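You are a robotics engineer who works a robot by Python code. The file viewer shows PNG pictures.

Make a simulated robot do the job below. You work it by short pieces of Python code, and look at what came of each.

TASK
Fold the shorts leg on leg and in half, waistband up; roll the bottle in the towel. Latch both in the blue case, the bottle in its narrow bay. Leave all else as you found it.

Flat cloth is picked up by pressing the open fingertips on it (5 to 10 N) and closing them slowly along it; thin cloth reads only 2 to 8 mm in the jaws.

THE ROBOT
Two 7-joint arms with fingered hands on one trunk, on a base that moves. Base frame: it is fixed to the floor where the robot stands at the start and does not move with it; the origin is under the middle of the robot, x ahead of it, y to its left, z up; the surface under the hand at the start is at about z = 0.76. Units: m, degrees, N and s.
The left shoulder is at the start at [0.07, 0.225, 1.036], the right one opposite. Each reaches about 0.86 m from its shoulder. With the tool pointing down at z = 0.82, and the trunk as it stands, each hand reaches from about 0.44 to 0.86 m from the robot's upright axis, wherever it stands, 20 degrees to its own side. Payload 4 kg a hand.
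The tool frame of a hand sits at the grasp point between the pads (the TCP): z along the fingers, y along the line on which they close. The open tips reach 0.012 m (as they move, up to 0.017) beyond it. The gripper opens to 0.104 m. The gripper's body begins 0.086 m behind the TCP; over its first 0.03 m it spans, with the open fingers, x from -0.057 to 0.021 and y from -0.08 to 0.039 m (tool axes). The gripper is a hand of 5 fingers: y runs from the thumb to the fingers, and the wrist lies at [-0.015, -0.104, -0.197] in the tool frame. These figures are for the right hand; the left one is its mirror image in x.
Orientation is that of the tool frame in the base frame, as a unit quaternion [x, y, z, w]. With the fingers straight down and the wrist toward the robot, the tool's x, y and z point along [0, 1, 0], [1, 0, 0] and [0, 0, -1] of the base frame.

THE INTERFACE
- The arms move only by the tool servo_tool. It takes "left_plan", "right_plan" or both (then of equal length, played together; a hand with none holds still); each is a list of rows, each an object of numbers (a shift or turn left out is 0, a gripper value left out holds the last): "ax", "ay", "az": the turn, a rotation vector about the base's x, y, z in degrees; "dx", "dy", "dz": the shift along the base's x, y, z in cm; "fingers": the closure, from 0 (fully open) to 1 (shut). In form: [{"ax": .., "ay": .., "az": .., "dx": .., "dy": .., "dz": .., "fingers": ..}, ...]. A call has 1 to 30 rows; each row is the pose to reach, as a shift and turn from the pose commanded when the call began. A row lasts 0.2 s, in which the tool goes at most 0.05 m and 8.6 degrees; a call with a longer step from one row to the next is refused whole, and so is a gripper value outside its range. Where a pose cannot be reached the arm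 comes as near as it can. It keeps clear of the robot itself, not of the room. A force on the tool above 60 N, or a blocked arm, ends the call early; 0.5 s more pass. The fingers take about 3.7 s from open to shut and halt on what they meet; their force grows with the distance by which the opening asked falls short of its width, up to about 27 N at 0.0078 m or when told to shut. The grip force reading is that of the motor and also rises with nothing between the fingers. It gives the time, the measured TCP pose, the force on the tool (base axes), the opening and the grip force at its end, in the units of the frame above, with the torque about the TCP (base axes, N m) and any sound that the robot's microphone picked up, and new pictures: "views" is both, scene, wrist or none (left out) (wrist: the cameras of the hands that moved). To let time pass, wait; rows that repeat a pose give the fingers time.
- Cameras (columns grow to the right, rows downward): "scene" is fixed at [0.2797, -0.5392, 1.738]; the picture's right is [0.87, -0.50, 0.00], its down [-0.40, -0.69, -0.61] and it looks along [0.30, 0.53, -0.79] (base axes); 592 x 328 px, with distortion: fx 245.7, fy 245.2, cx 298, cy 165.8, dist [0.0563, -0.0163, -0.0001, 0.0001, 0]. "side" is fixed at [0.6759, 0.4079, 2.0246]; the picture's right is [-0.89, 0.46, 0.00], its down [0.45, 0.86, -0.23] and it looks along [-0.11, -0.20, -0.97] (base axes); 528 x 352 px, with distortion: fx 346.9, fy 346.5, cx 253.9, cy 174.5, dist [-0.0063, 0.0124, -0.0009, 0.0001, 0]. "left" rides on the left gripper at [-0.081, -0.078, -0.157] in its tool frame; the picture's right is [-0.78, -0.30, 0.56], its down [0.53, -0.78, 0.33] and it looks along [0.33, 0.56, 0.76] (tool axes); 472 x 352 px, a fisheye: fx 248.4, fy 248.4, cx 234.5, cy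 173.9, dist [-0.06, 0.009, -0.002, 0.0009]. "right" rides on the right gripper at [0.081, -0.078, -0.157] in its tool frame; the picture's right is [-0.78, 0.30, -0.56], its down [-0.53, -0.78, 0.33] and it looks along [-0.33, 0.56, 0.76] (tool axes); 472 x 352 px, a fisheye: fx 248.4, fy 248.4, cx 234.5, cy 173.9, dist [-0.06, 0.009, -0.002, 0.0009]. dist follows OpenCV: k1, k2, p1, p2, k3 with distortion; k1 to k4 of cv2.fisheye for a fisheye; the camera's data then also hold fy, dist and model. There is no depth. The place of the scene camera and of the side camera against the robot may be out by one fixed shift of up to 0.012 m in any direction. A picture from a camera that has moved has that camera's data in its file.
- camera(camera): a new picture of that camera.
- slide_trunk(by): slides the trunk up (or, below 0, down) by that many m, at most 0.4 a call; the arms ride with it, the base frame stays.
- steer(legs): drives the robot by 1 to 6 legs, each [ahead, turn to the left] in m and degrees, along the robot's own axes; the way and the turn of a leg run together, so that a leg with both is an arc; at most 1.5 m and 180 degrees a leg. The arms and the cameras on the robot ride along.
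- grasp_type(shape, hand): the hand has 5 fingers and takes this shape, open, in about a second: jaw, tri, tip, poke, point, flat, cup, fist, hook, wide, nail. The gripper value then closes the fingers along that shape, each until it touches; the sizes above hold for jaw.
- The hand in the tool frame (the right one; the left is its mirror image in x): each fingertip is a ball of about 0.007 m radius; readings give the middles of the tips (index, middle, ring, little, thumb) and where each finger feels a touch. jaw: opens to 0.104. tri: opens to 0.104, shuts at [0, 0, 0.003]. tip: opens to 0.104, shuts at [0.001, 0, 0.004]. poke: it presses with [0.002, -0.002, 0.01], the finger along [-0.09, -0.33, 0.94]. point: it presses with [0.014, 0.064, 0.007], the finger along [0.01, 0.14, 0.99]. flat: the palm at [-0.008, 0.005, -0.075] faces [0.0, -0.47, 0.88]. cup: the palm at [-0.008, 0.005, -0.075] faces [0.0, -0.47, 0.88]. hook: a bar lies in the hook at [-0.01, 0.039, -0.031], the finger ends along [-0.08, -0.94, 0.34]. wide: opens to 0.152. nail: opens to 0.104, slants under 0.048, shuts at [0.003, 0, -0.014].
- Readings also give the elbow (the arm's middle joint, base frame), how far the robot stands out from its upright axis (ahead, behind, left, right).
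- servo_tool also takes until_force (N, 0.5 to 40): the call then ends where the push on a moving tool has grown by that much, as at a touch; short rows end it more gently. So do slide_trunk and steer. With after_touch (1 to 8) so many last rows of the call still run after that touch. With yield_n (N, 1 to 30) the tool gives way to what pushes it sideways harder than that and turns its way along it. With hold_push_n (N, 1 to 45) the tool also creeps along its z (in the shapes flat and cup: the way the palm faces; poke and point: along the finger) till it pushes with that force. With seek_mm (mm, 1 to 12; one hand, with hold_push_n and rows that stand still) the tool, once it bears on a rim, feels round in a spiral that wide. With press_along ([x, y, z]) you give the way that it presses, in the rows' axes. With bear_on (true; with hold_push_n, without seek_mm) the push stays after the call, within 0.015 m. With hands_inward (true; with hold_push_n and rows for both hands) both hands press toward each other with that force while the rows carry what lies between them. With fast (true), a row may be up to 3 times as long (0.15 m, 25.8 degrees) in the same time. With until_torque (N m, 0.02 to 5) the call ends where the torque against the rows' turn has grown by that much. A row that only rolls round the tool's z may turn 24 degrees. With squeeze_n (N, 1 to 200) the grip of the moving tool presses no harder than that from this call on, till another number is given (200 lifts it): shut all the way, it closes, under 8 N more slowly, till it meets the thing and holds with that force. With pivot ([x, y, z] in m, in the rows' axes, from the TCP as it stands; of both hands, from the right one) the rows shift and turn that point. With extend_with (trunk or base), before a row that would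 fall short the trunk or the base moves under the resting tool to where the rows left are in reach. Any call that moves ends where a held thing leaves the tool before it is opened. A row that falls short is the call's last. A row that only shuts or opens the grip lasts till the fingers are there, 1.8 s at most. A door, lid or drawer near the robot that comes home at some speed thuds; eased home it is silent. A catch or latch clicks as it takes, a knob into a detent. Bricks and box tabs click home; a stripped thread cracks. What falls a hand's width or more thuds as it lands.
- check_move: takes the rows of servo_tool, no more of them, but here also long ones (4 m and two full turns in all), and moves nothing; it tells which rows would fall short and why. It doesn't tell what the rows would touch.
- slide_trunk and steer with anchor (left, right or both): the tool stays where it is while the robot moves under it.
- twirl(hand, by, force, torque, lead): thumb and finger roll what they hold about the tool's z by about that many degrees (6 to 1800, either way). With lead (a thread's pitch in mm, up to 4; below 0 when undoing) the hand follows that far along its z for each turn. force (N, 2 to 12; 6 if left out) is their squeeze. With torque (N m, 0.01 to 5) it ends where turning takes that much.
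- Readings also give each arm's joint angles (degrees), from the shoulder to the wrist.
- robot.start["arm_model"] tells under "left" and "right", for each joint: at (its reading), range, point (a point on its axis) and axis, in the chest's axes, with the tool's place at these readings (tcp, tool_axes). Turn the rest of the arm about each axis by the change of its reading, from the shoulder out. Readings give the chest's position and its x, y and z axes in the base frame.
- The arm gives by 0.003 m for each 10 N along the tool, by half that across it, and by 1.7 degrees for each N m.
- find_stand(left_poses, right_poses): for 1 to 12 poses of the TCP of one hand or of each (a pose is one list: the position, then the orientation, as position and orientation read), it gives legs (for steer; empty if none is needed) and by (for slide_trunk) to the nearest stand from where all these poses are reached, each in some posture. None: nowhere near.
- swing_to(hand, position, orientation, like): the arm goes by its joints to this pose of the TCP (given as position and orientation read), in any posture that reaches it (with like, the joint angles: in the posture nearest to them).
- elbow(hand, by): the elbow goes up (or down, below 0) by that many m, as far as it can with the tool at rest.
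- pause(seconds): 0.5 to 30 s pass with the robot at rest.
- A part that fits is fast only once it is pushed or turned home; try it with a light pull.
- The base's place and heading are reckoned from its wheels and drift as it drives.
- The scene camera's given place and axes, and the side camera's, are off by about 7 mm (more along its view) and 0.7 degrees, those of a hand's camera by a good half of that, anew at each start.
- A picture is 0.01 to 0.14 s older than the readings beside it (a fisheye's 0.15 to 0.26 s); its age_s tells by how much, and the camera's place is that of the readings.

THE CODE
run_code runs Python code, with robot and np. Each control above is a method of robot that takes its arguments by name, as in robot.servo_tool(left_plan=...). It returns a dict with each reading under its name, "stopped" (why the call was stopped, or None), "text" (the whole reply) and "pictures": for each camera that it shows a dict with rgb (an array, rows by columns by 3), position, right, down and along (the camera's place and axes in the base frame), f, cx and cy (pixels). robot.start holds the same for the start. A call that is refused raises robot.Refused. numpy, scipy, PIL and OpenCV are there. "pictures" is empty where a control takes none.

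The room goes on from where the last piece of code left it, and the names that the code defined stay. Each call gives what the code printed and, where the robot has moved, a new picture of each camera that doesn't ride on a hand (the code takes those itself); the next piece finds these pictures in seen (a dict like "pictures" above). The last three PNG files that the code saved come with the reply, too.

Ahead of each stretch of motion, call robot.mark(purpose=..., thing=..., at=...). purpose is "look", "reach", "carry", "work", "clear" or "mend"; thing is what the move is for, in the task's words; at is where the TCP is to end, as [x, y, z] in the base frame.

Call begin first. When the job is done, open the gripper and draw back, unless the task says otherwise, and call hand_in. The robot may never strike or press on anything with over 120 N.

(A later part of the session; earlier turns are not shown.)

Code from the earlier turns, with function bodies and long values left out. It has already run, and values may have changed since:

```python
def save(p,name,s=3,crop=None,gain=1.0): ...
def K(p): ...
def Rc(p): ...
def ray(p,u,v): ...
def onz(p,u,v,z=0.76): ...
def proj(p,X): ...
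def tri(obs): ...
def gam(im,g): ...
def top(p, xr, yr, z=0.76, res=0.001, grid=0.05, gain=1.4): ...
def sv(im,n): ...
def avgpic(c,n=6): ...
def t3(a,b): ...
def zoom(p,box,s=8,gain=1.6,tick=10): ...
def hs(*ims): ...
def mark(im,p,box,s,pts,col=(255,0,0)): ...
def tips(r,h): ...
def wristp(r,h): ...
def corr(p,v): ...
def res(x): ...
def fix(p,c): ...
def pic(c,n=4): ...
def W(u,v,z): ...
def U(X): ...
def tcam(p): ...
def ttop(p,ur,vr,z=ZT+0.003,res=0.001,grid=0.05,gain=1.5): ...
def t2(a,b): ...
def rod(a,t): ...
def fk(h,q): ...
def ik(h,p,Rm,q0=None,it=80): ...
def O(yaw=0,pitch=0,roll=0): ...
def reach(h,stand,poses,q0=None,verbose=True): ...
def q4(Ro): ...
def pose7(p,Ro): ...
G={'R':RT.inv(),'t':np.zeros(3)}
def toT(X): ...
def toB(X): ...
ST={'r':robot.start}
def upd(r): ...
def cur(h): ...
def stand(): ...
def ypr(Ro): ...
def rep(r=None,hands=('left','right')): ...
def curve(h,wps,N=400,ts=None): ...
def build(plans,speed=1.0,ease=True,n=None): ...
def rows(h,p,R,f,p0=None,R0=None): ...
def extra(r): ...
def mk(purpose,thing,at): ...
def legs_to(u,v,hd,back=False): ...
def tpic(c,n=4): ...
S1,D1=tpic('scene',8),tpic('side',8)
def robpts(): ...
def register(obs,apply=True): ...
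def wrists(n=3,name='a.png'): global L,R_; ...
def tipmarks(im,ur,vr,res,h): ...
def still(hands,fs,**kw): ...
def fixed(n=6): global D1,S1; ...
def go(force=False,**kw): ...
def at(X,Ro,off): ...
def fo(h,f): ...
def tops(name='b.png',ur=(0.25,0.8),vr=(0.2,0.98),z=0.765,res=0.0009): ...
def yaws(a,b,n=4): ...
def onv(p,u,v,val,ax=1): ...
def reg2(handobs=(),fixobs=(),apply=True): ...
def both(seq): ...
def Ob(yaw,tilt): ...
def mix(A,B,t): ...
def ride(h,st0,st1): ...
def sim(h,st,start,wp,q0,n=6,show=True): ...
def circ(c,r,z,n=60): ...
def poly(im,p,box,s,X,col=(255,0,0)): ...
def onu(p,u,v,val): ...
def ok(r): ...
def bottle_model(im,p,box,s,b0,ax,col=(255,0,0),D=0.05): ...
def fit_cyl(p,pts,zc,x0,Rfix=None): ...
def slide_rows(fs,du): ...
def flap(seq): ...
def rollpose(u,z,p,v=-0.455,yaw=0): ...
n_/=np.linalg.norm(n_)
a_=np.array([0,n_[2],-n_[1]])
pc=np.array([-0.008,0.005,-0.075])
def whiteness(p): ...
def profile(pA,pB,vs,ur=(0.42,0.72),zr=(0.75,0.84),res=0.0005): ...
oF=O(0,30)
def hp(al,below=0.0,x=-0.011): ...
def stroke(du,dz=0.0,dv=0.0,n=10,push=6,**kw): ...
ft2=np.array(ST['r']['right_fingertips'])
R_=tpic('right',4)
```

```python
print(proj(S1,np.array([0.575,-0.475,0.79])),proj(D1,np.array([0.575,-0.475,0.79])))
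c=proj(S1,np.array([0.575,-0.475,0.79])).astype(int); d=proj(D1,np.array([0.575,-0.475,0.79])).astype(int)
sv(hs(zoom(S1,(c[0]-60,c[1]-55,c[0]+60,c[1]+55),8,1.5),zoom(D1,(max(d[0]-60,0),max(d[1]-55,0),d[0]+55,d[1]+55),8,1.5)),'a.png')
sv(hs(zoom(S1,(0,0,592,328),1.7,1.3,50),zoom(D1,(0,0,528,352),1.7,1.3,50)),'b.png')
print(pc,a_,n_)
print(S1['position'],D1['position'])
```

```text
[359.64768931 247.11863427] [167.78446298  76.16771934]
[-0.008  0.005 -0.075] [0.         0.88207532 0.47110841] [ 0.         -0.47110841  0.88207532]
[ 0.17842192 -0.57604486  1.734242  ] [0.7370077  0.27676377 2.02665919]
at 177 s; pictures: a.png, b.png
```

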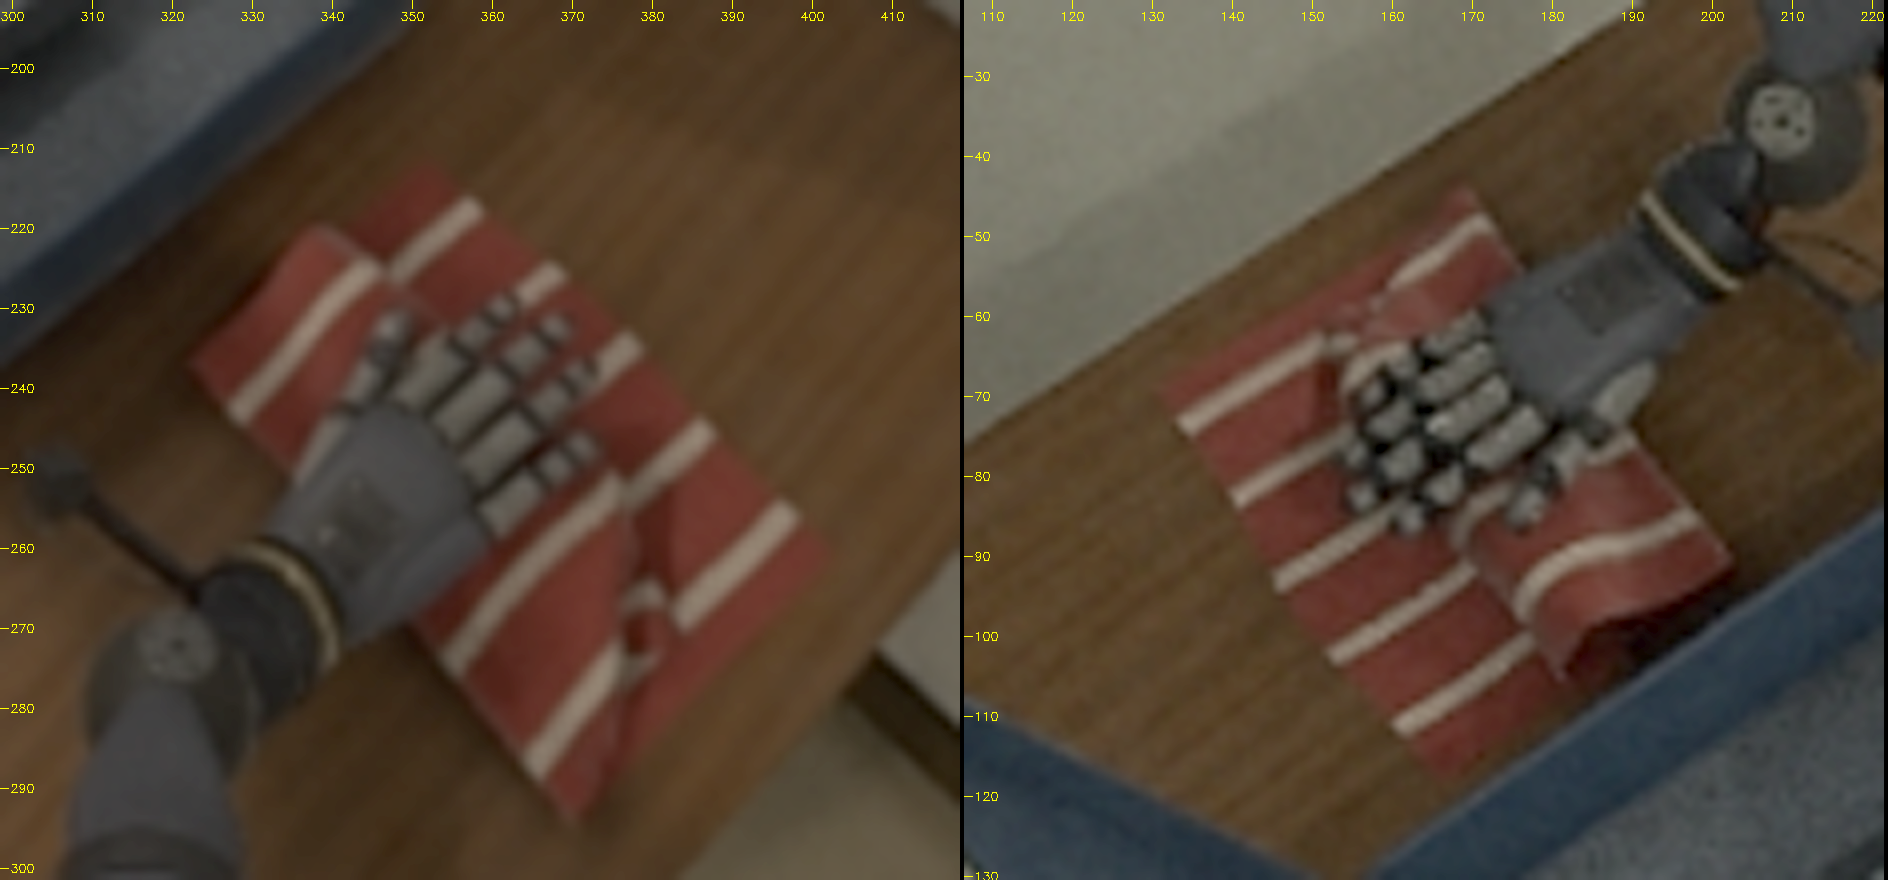

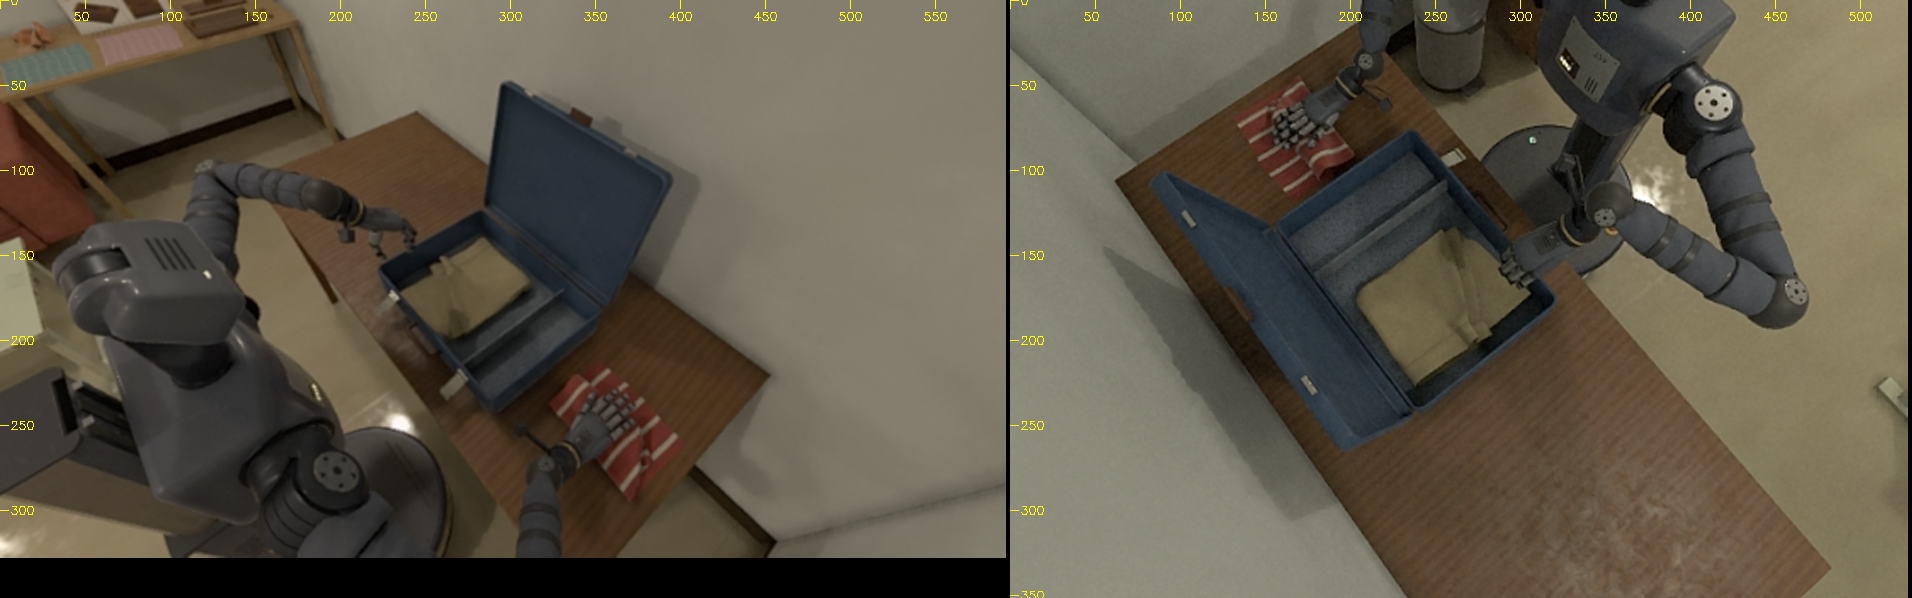

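```python
mk('work','roll the bottle in the towel',(0.64,-0.449,0.745))
r=stroke(0.09,n=10,push=6)
def view(u=0.62,v=-0.475,z=0.79,n=4):
    fixed(n)
    c=proj(S1,np.array([u,v,z])).astype(int); d=proj(D1,np.array([u,v,z])).astype(int)
    sv(hs(zoom(S1,(c[0]-60,c[1]-55,c[0]+60,min(c[1]+55,328)),8,1.5),zoom(D1,(max(d[0]-60,0),max(d[1]-55,0),d[0]+55,d[1]+55),8,1.5)),'b.png')
wrists(); view()
```

```text
t 179.8 stopped: None stand [-0.009 -0.09   0.371  1.111] []
  right [ 0.64   -0.4507  0.7511] ypr [-0.  30.   0.1] F [-1.7 -1.3  5.7] w 0.0 grip 0.2 elbow [ 0.2  -0.59  1.  ] q [48, 61, -76, 90, -14, -28, 95]
   >> right joints allow a turn about the tool's z of: [210.0, -310.0]
at 180 s; pictures: scene, side, a.png, b.png
```

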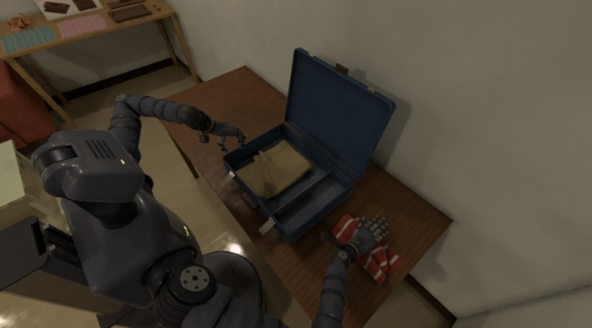

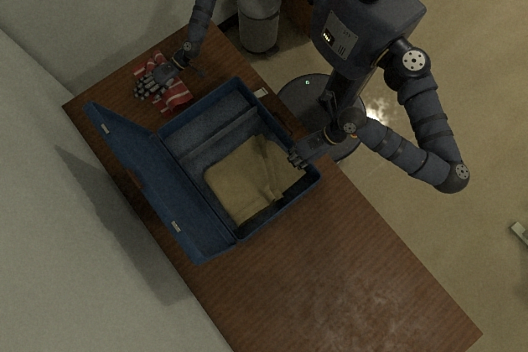

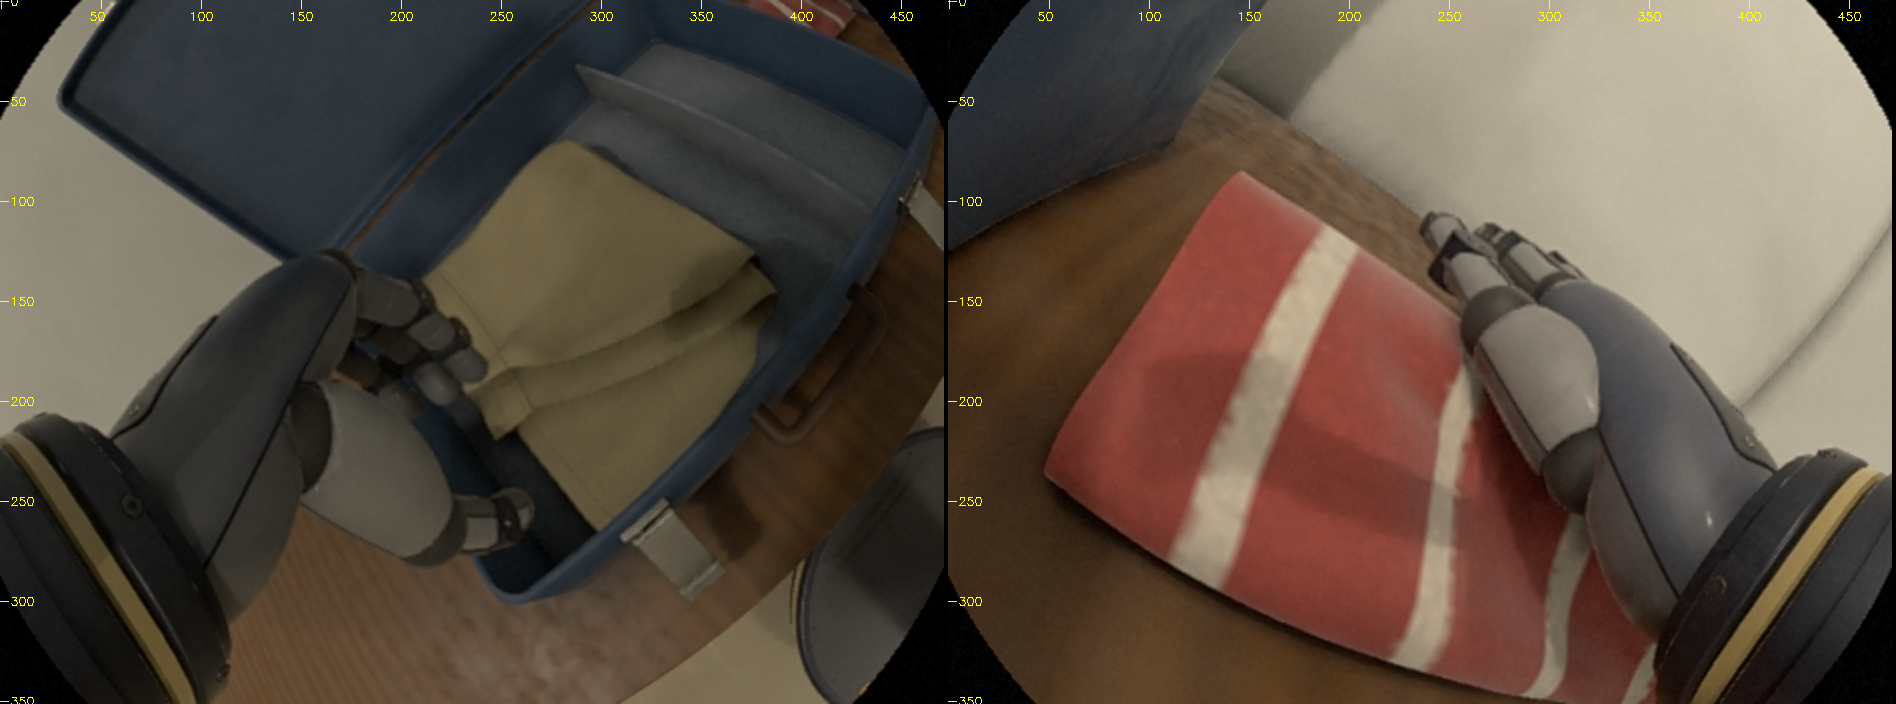

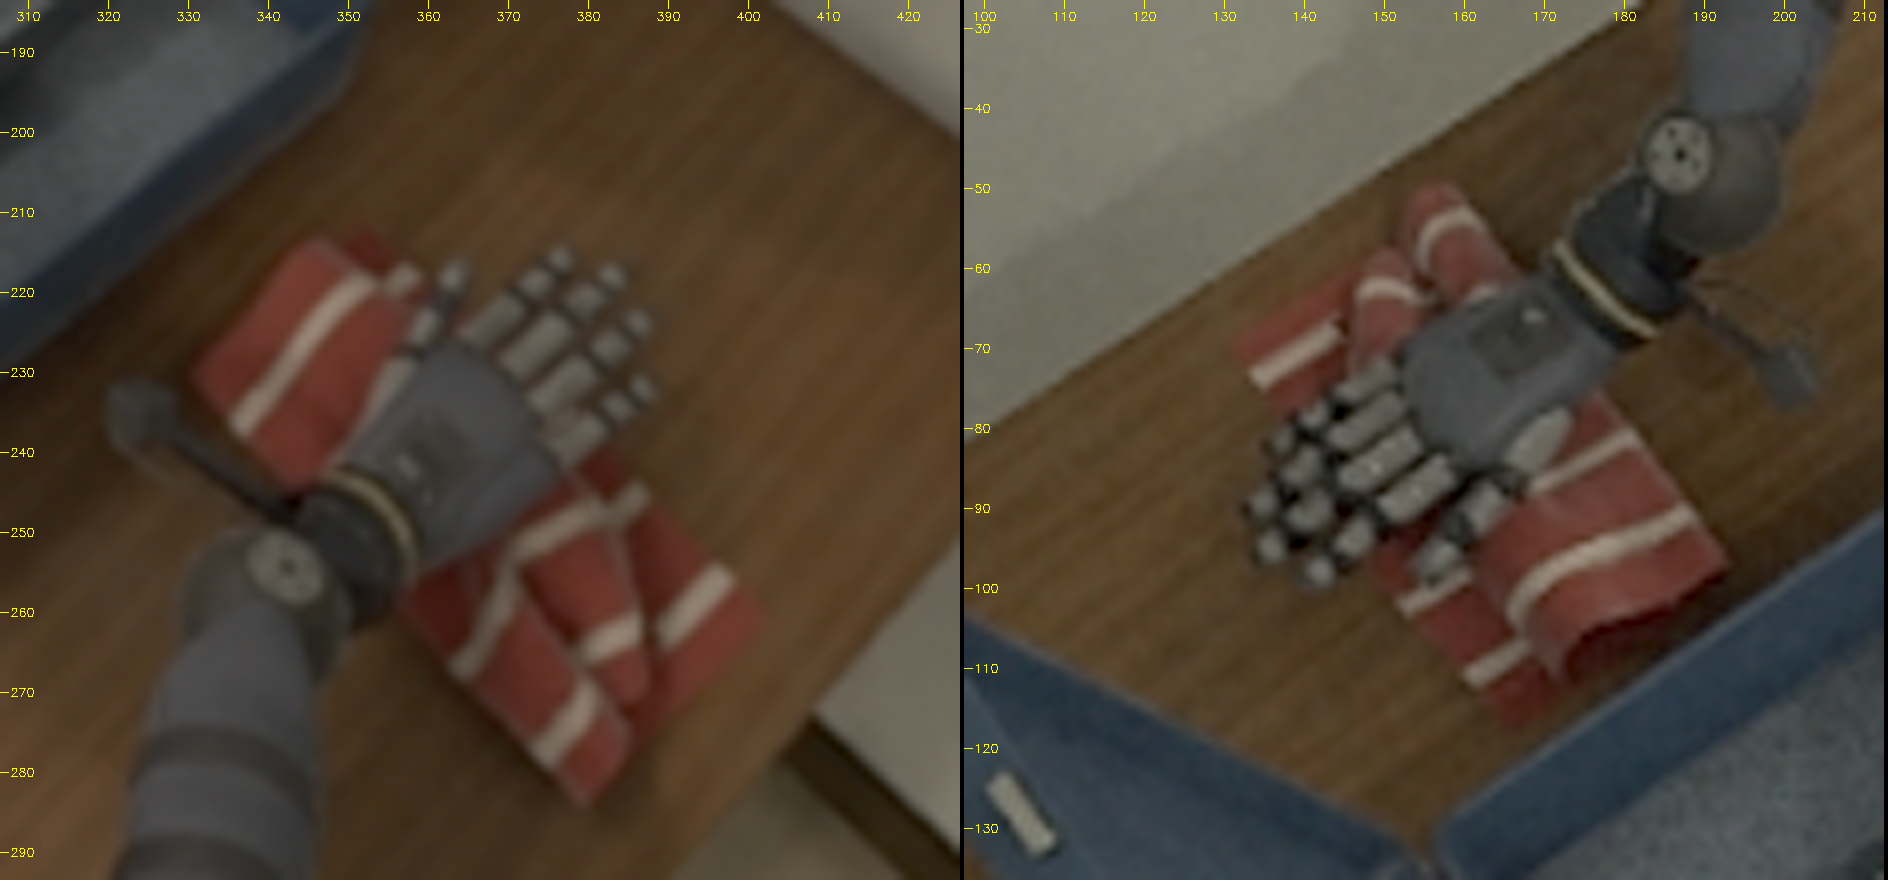

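```python
def tv(z=0.785,ur=(0.45,0.9),vr=(-0.68,-0.26),name='a.png'):
    sv(hs(top(S1,ur,vr,z,0.0005,0.05),top(D1,ur,vr,z,0.0005,0.05)),name)
tv()
```

```text
at 180 s; pictures: a.png
```

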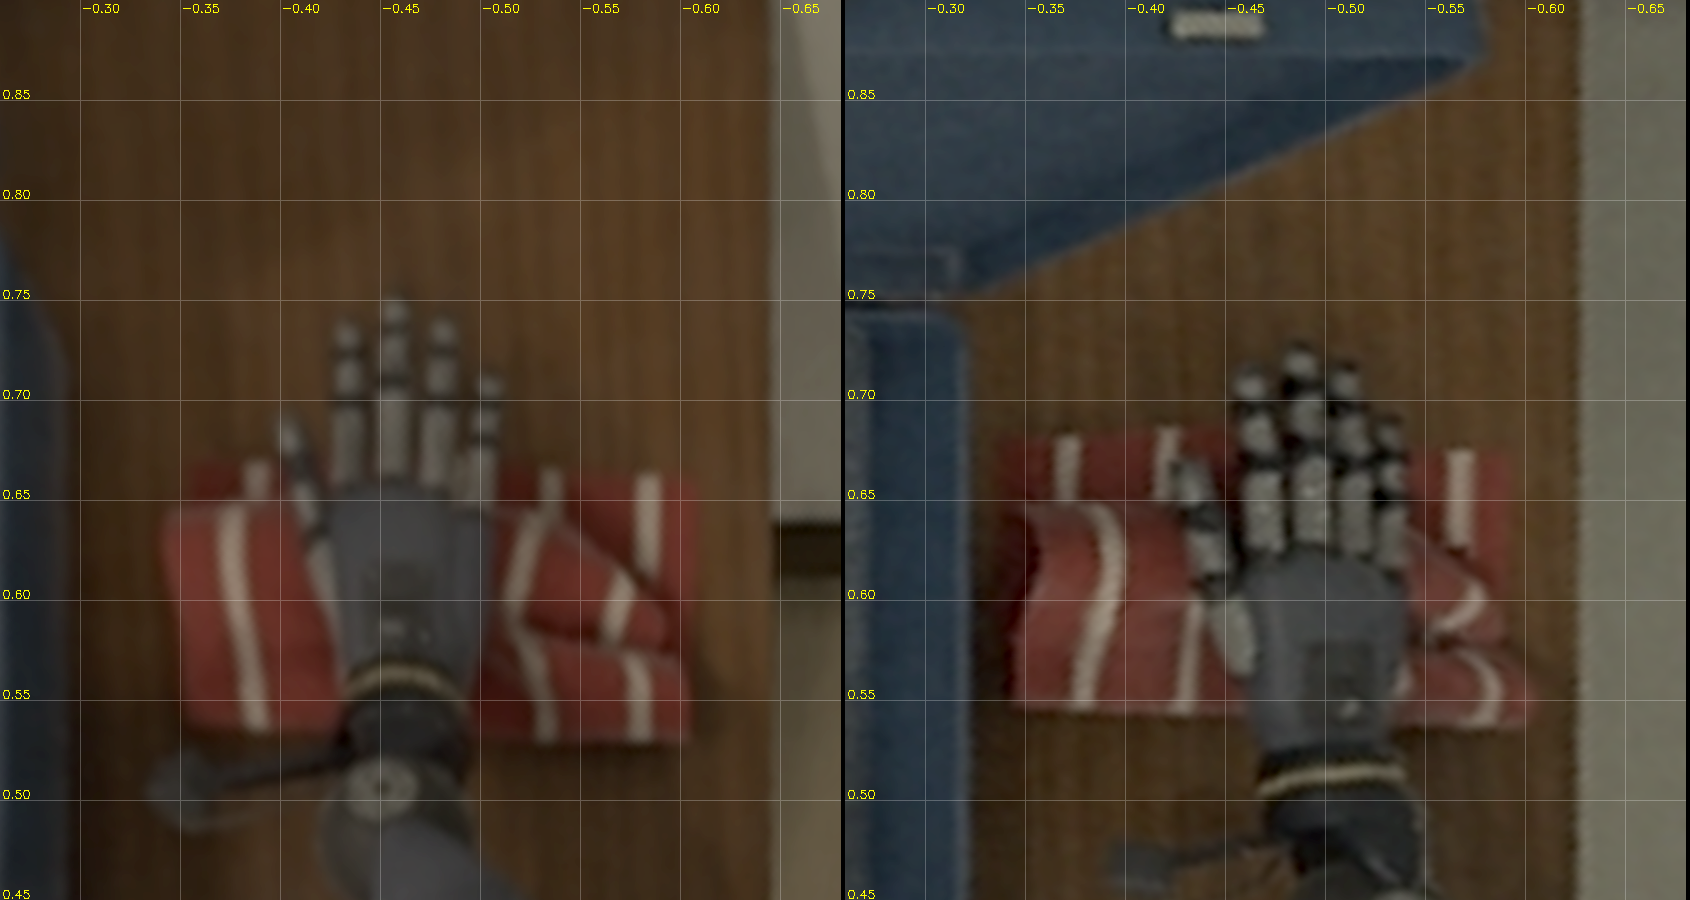

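```python
mk('work','roll the bottle in the towel',(0.71,-0.45,0.75))
r=stroke(0.07,n=8,push=6)
wrists(); view(0.66); tv(name='c.png')
```

```text
t 182.0 stopped: None stand [-0.009 -0.09   0.371  1.111] []
  right [ 0.71   -0.4504  0.751 ] ypr [-0.  29.7 -0.1] F [-2.1 -1.4  5.1] w 0.0 grip 0.0 elbow [ 0.25 -0.56  0.99] q [55, 51, -78, 72, -6, -21, 88]
   >> right joints allow a turn about the tool's z of: [140.0, -90.0]
at 182 s; pictures: scene, side, a.png, b.png, c.png
```

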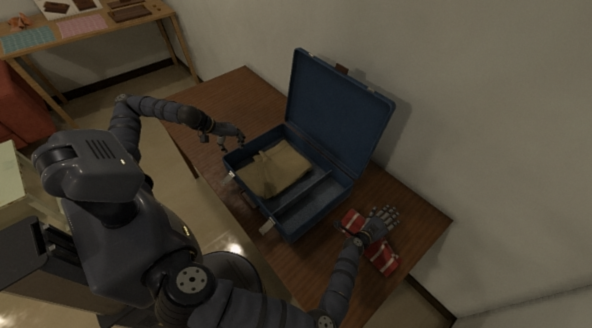

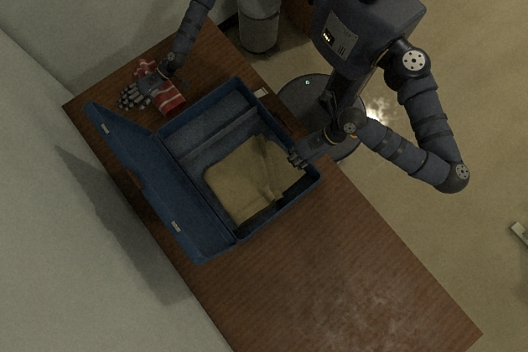

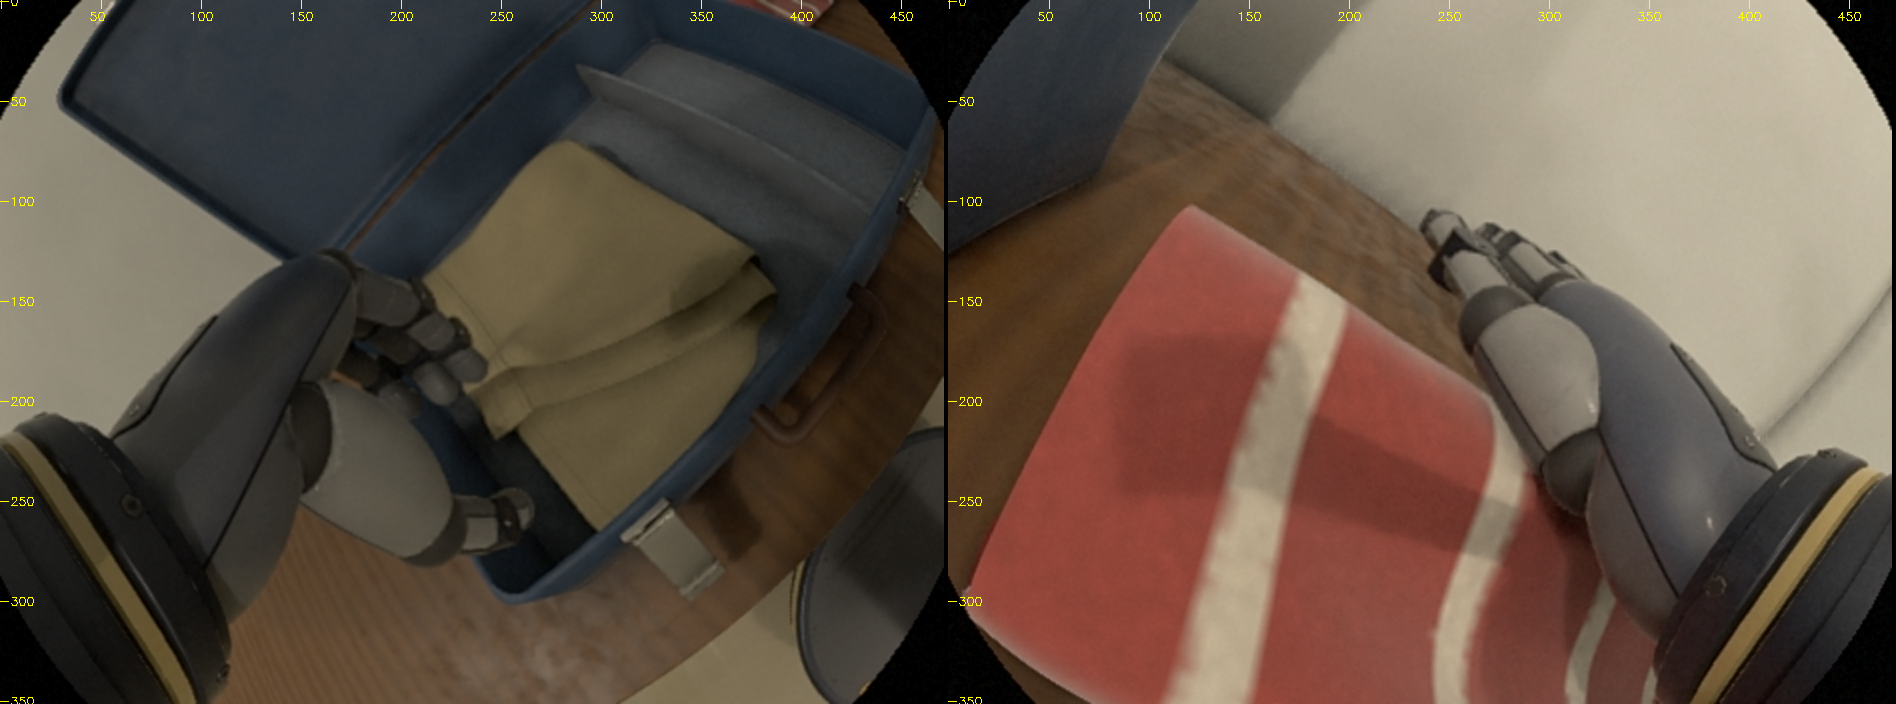

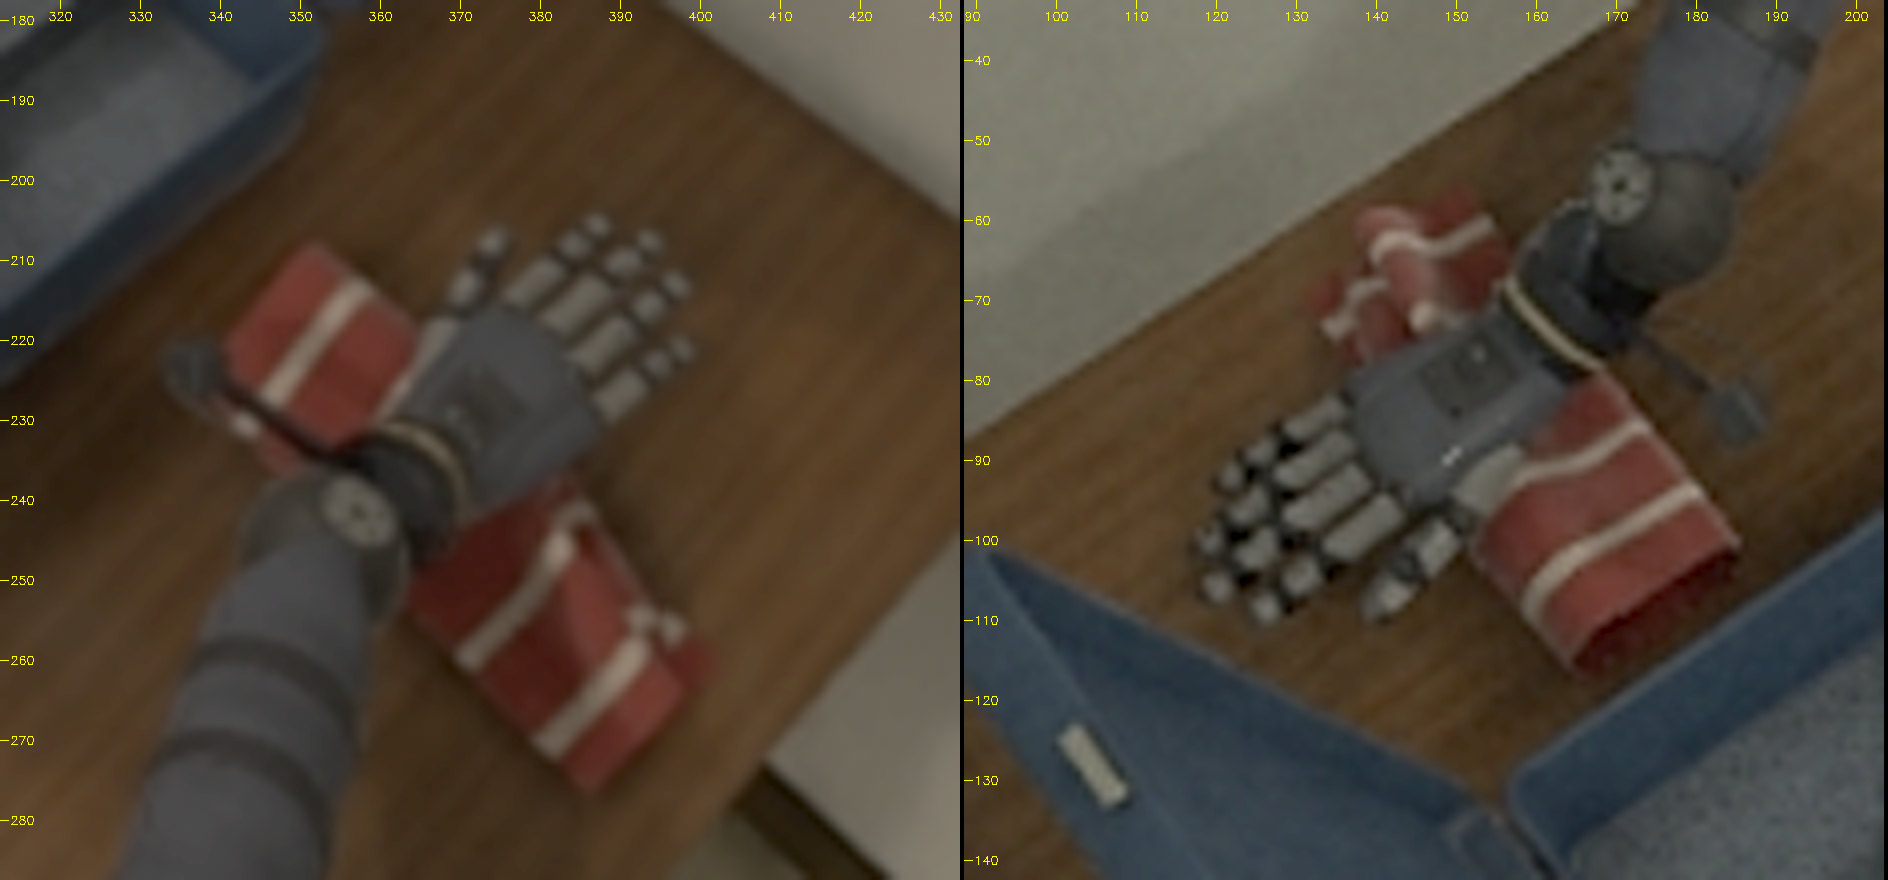

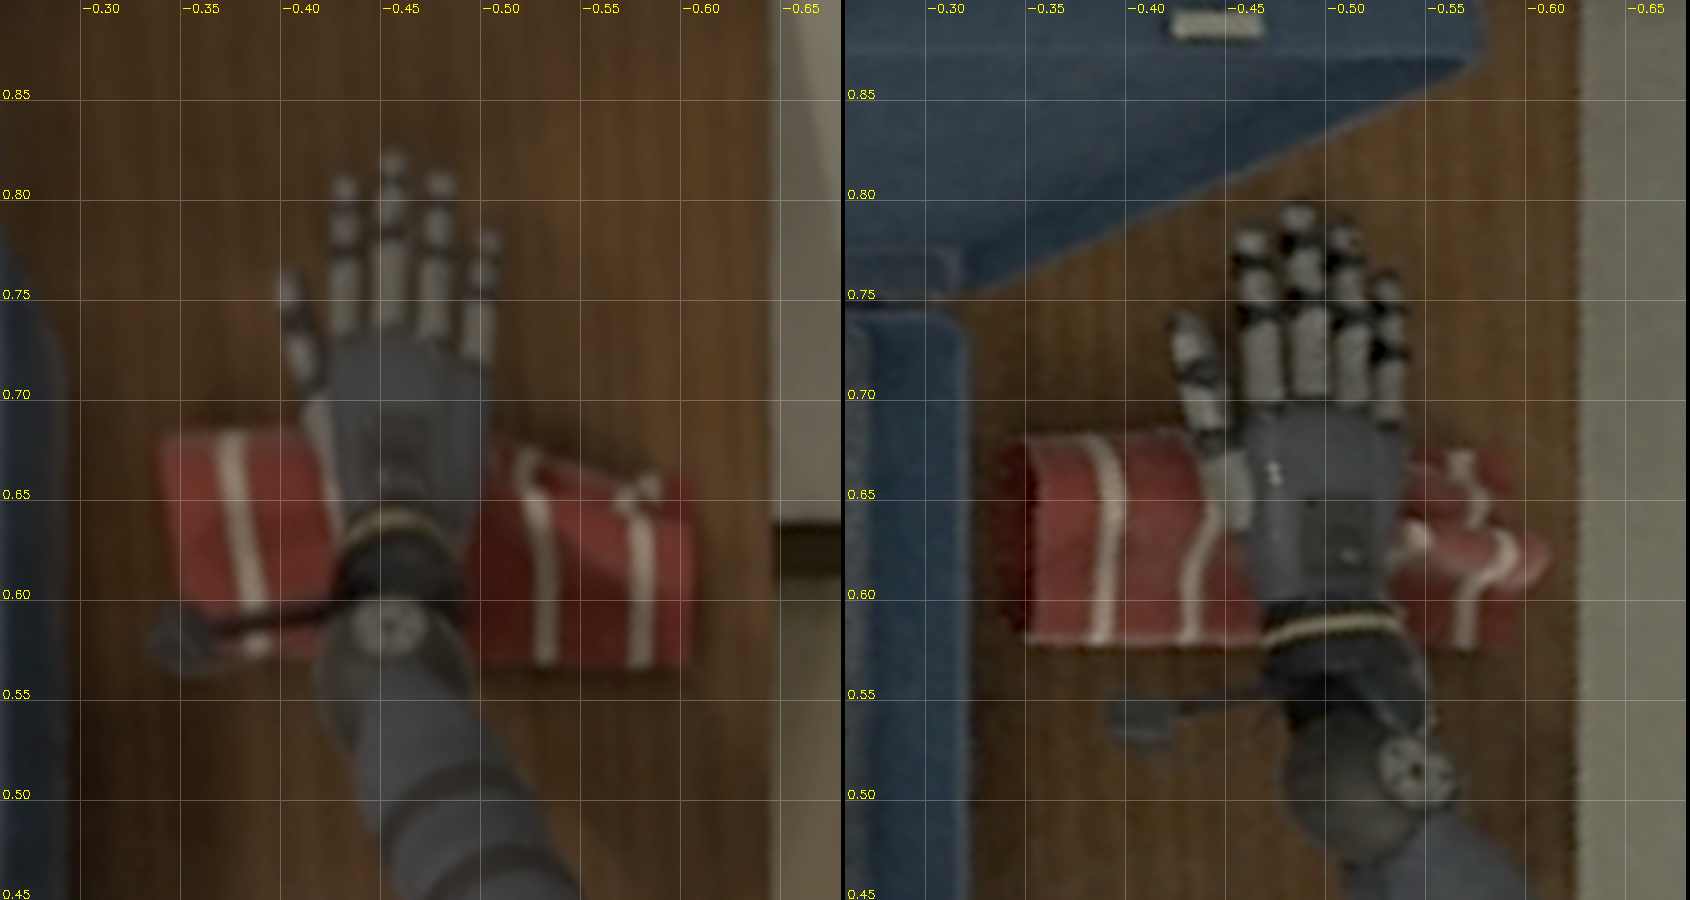

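```python
mk('work','roll the bottle in the towel',(0.595,-0.447,0.747))
r=ok(go(right=[((0.70,-0.45,0.768),oF,0.0),((0.64,-0.448,0.772),oF,0.0),((0.597,-0.447,0.762),oF,0.0)],speed=1.0))
r=upd(robot.steer(legs=[[0.09,0.0]],anchor='right')); rep(r); extra(r)
wrists(); view(0.66); tv(name='c.png')
```

```text
t 183.3 stopped: None stand [-0.009 -0.09   0.371  1.111] []
  right [ 0.5976 -0.447   0.7611] ypr [ 0.  30.4 -0. ] F [-0.  -1.8  0.3] w 0.0 grip 0.0 elbow [ 0.17 -0.61  1.01] q [43, 67, -74, 100, -17, -33, 98]
   >> right joints allow a turn about the tool's z of: [160.0, -310.0]
t 185.7 stopped: None stand [ 0.078 -0.09   0.171  1.111] []
  left [0.511  0.1209 0.9751] ypr [-14.8   0.   -0.2] F [-0.9 -0.5  0.9] w 0.0461 grip 0.0 elbow [0.28 0.44 1.11] q [87, 69, -72, 137, 71, -78, 54]
  right [ 0.599  -0.4467  0.7603] ypr [-0.  30.3 -0.1] F [ 0.3 -2.4  1.3] w 0.0 grip 0.0 elbow [ 0.21 -0.63  1.04] q [32, 78, -72, 116, -29, -40, 109]
at 186 s; pictures: scene, side, a.png, b.png, c.png
```

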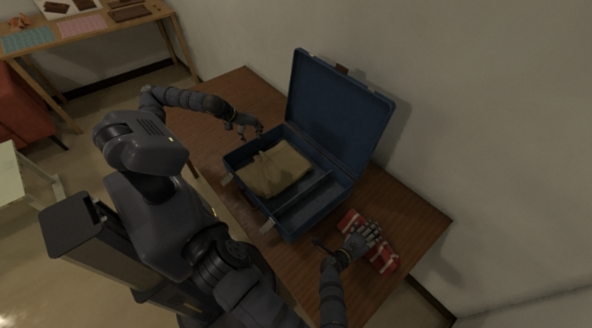

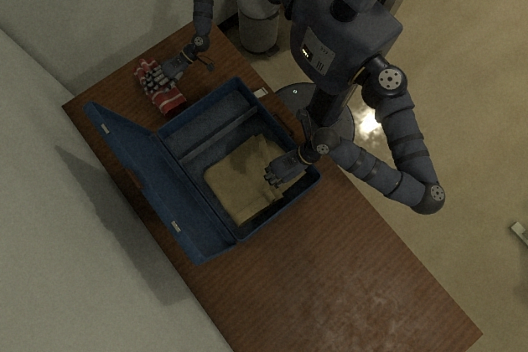

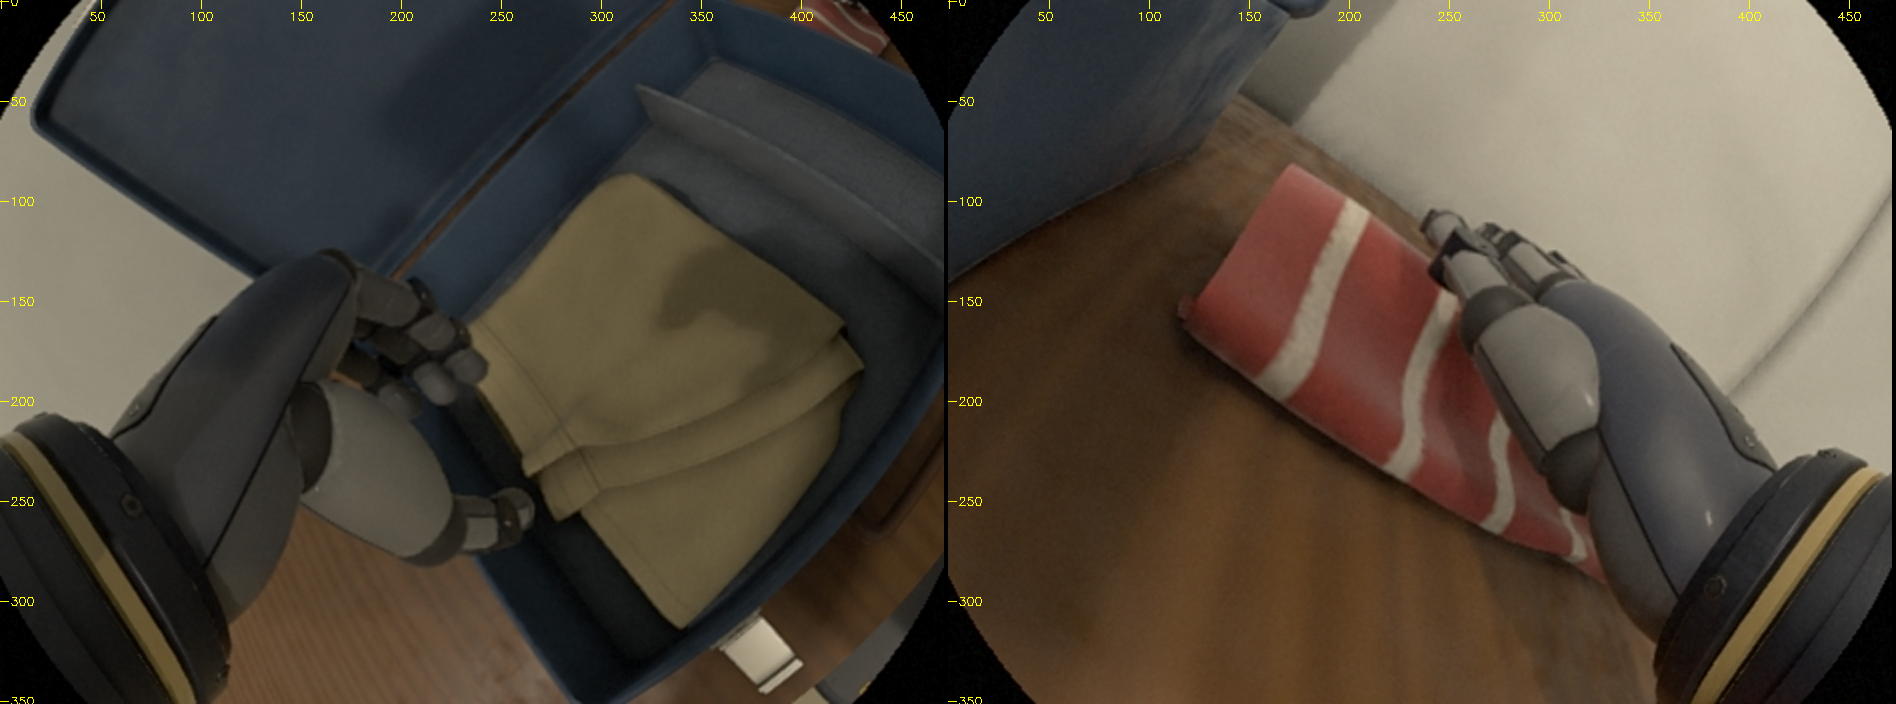

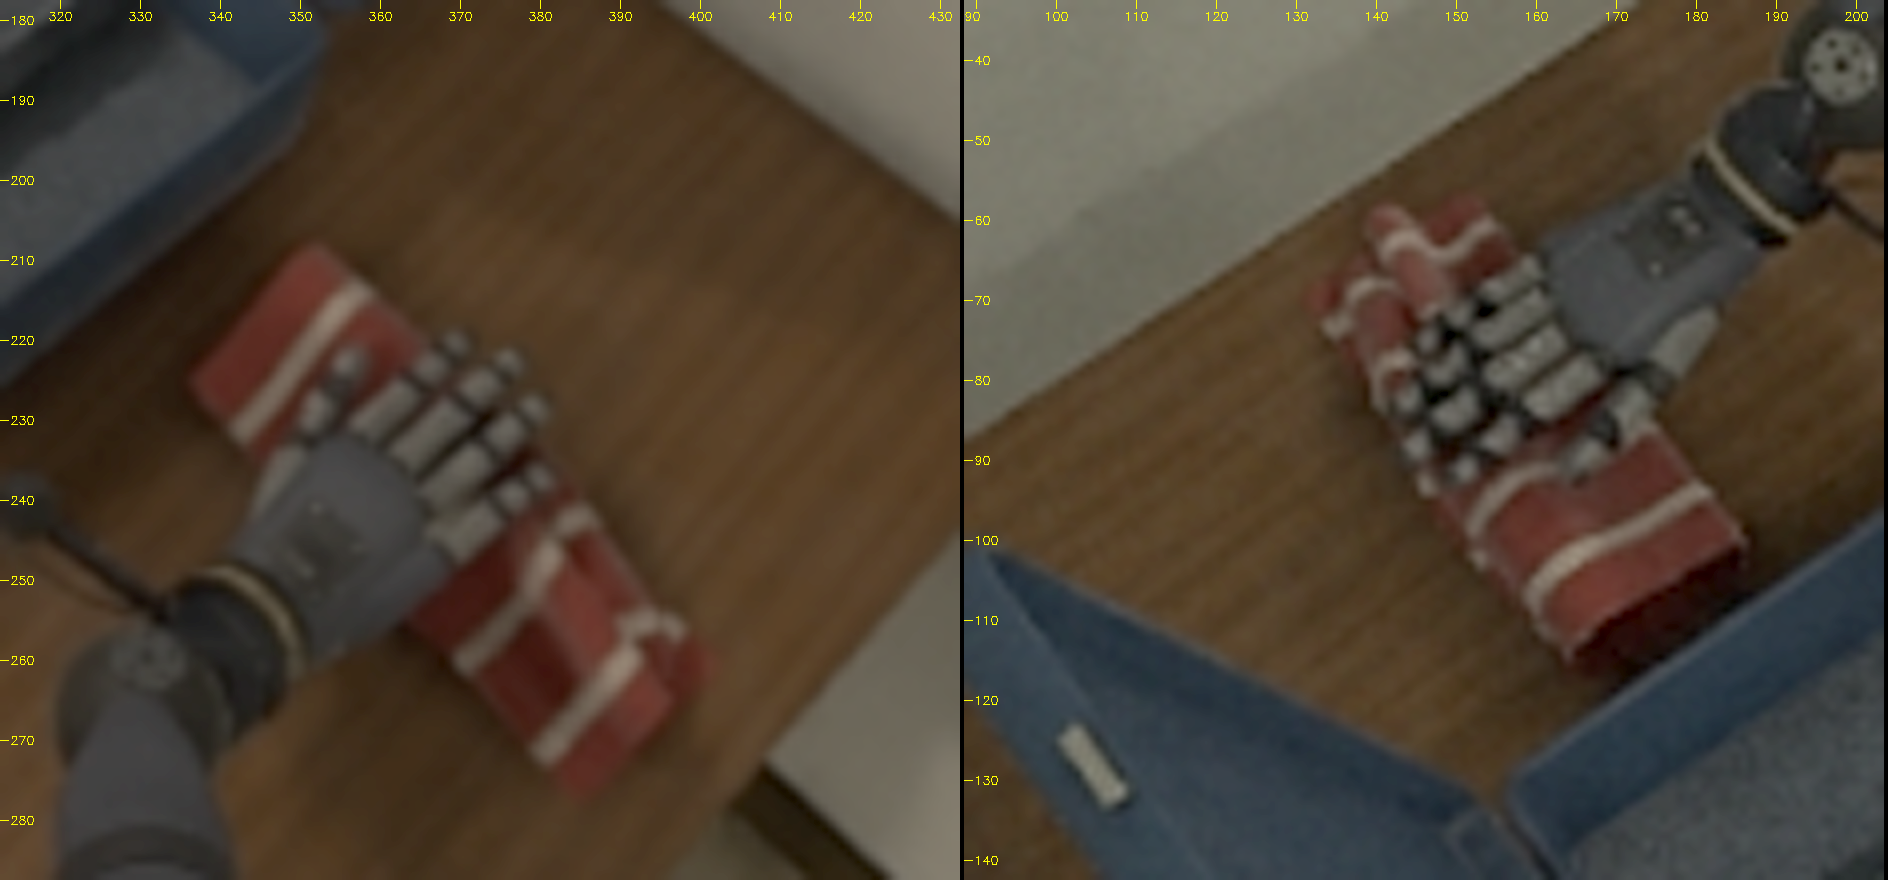

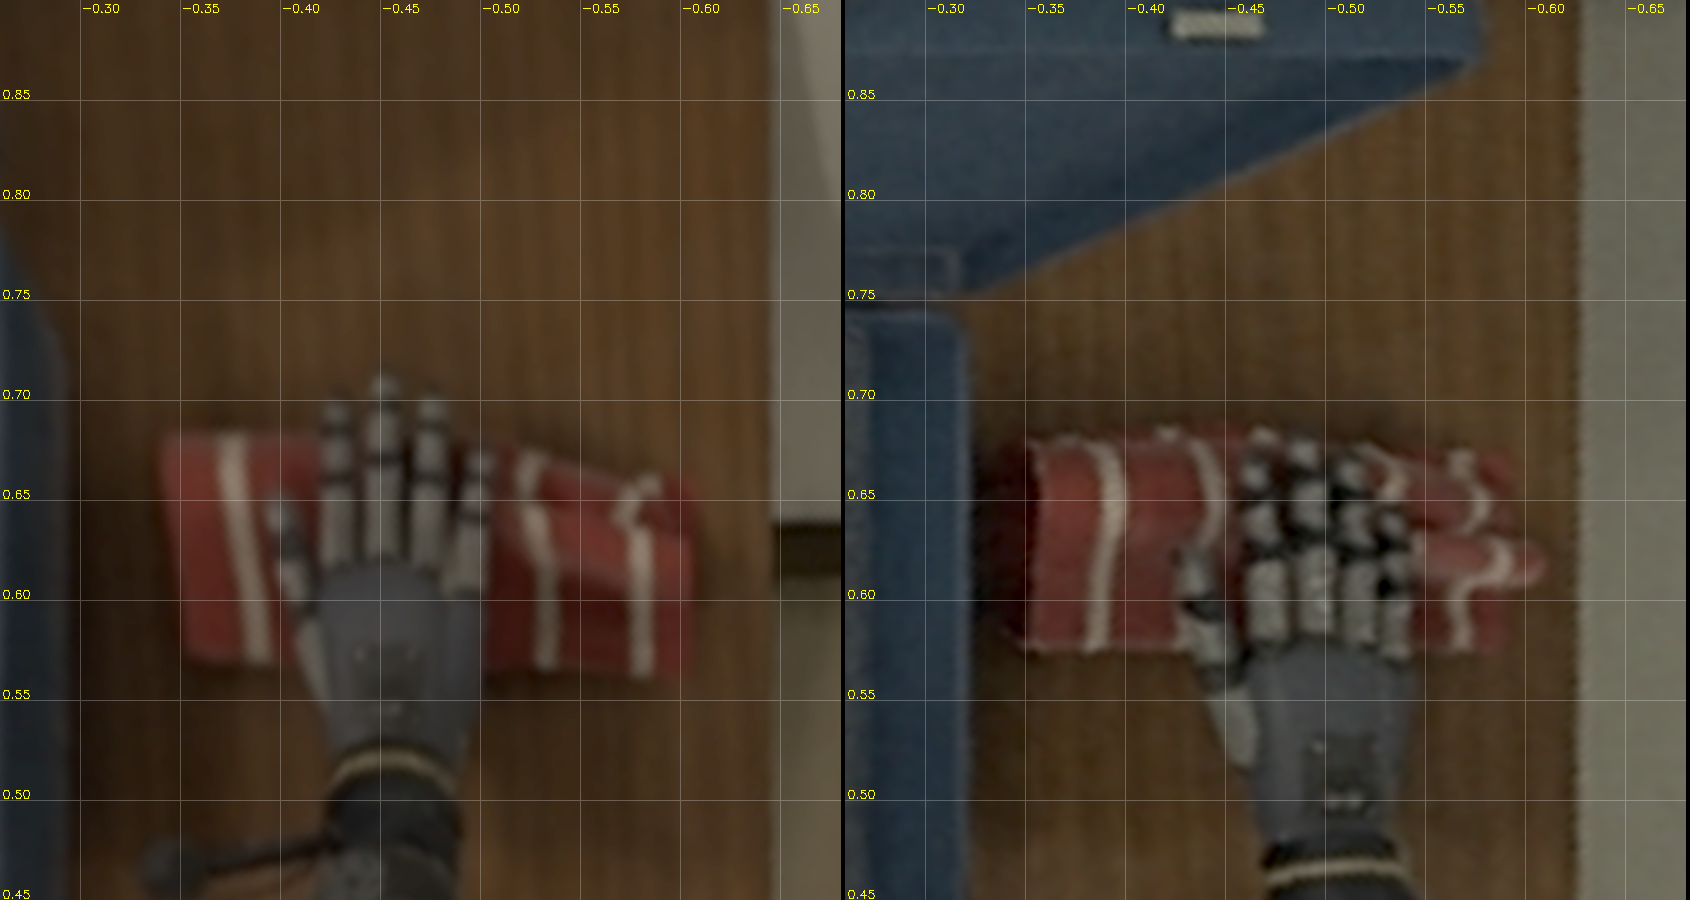

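```python
mk('work','roll the bottle in the towel',(0.74,-0.447,0.75))
r=ok(go(right=[((0.598,-0.447,0.7475),oF,0.0)],n=2))
r=stroke(0.14,n=14,push=6)
wrists(); view(0.72); tv(name='c.png')
```

```text
t 186.5 stopped: None stand [ 0.078 -0.091  0.171  1.111] []
  right [ 0.5971 -0.4468  0.7481] ypr [-0.  30.3 -0.1] F [-0.7 -1.4  2.1] w 0.0 grip 0.1 elbow [ 0.21 -0.63  1.03] q [30, 77, -72, 114, -32, -40, 111]
   >> right joints allow a turn about the tool's z of: [140.0, -280.0]
t 189.9 stopped: None stand [ 0.078 -0.091  0.271  1.111] [('right_touch', [None, None, None, None, [0.024, 0.006, -0.0627]])]
  right [ 0.7377 -0.446   0.75  ] ypr [ 0.2 30.1  0.2] F [-2.2 -1.7  6.2] w 0.0 grip 0.1 elbow [ 0.29 -0.59  0.99] q [46, 59, -72, 88, -12, -27, 92]
   >> right joints allow a turn about the tool's z of: [200.0, -310.0]
at 191 s; pictures: scene, side, a.png, b.png, c.png
```

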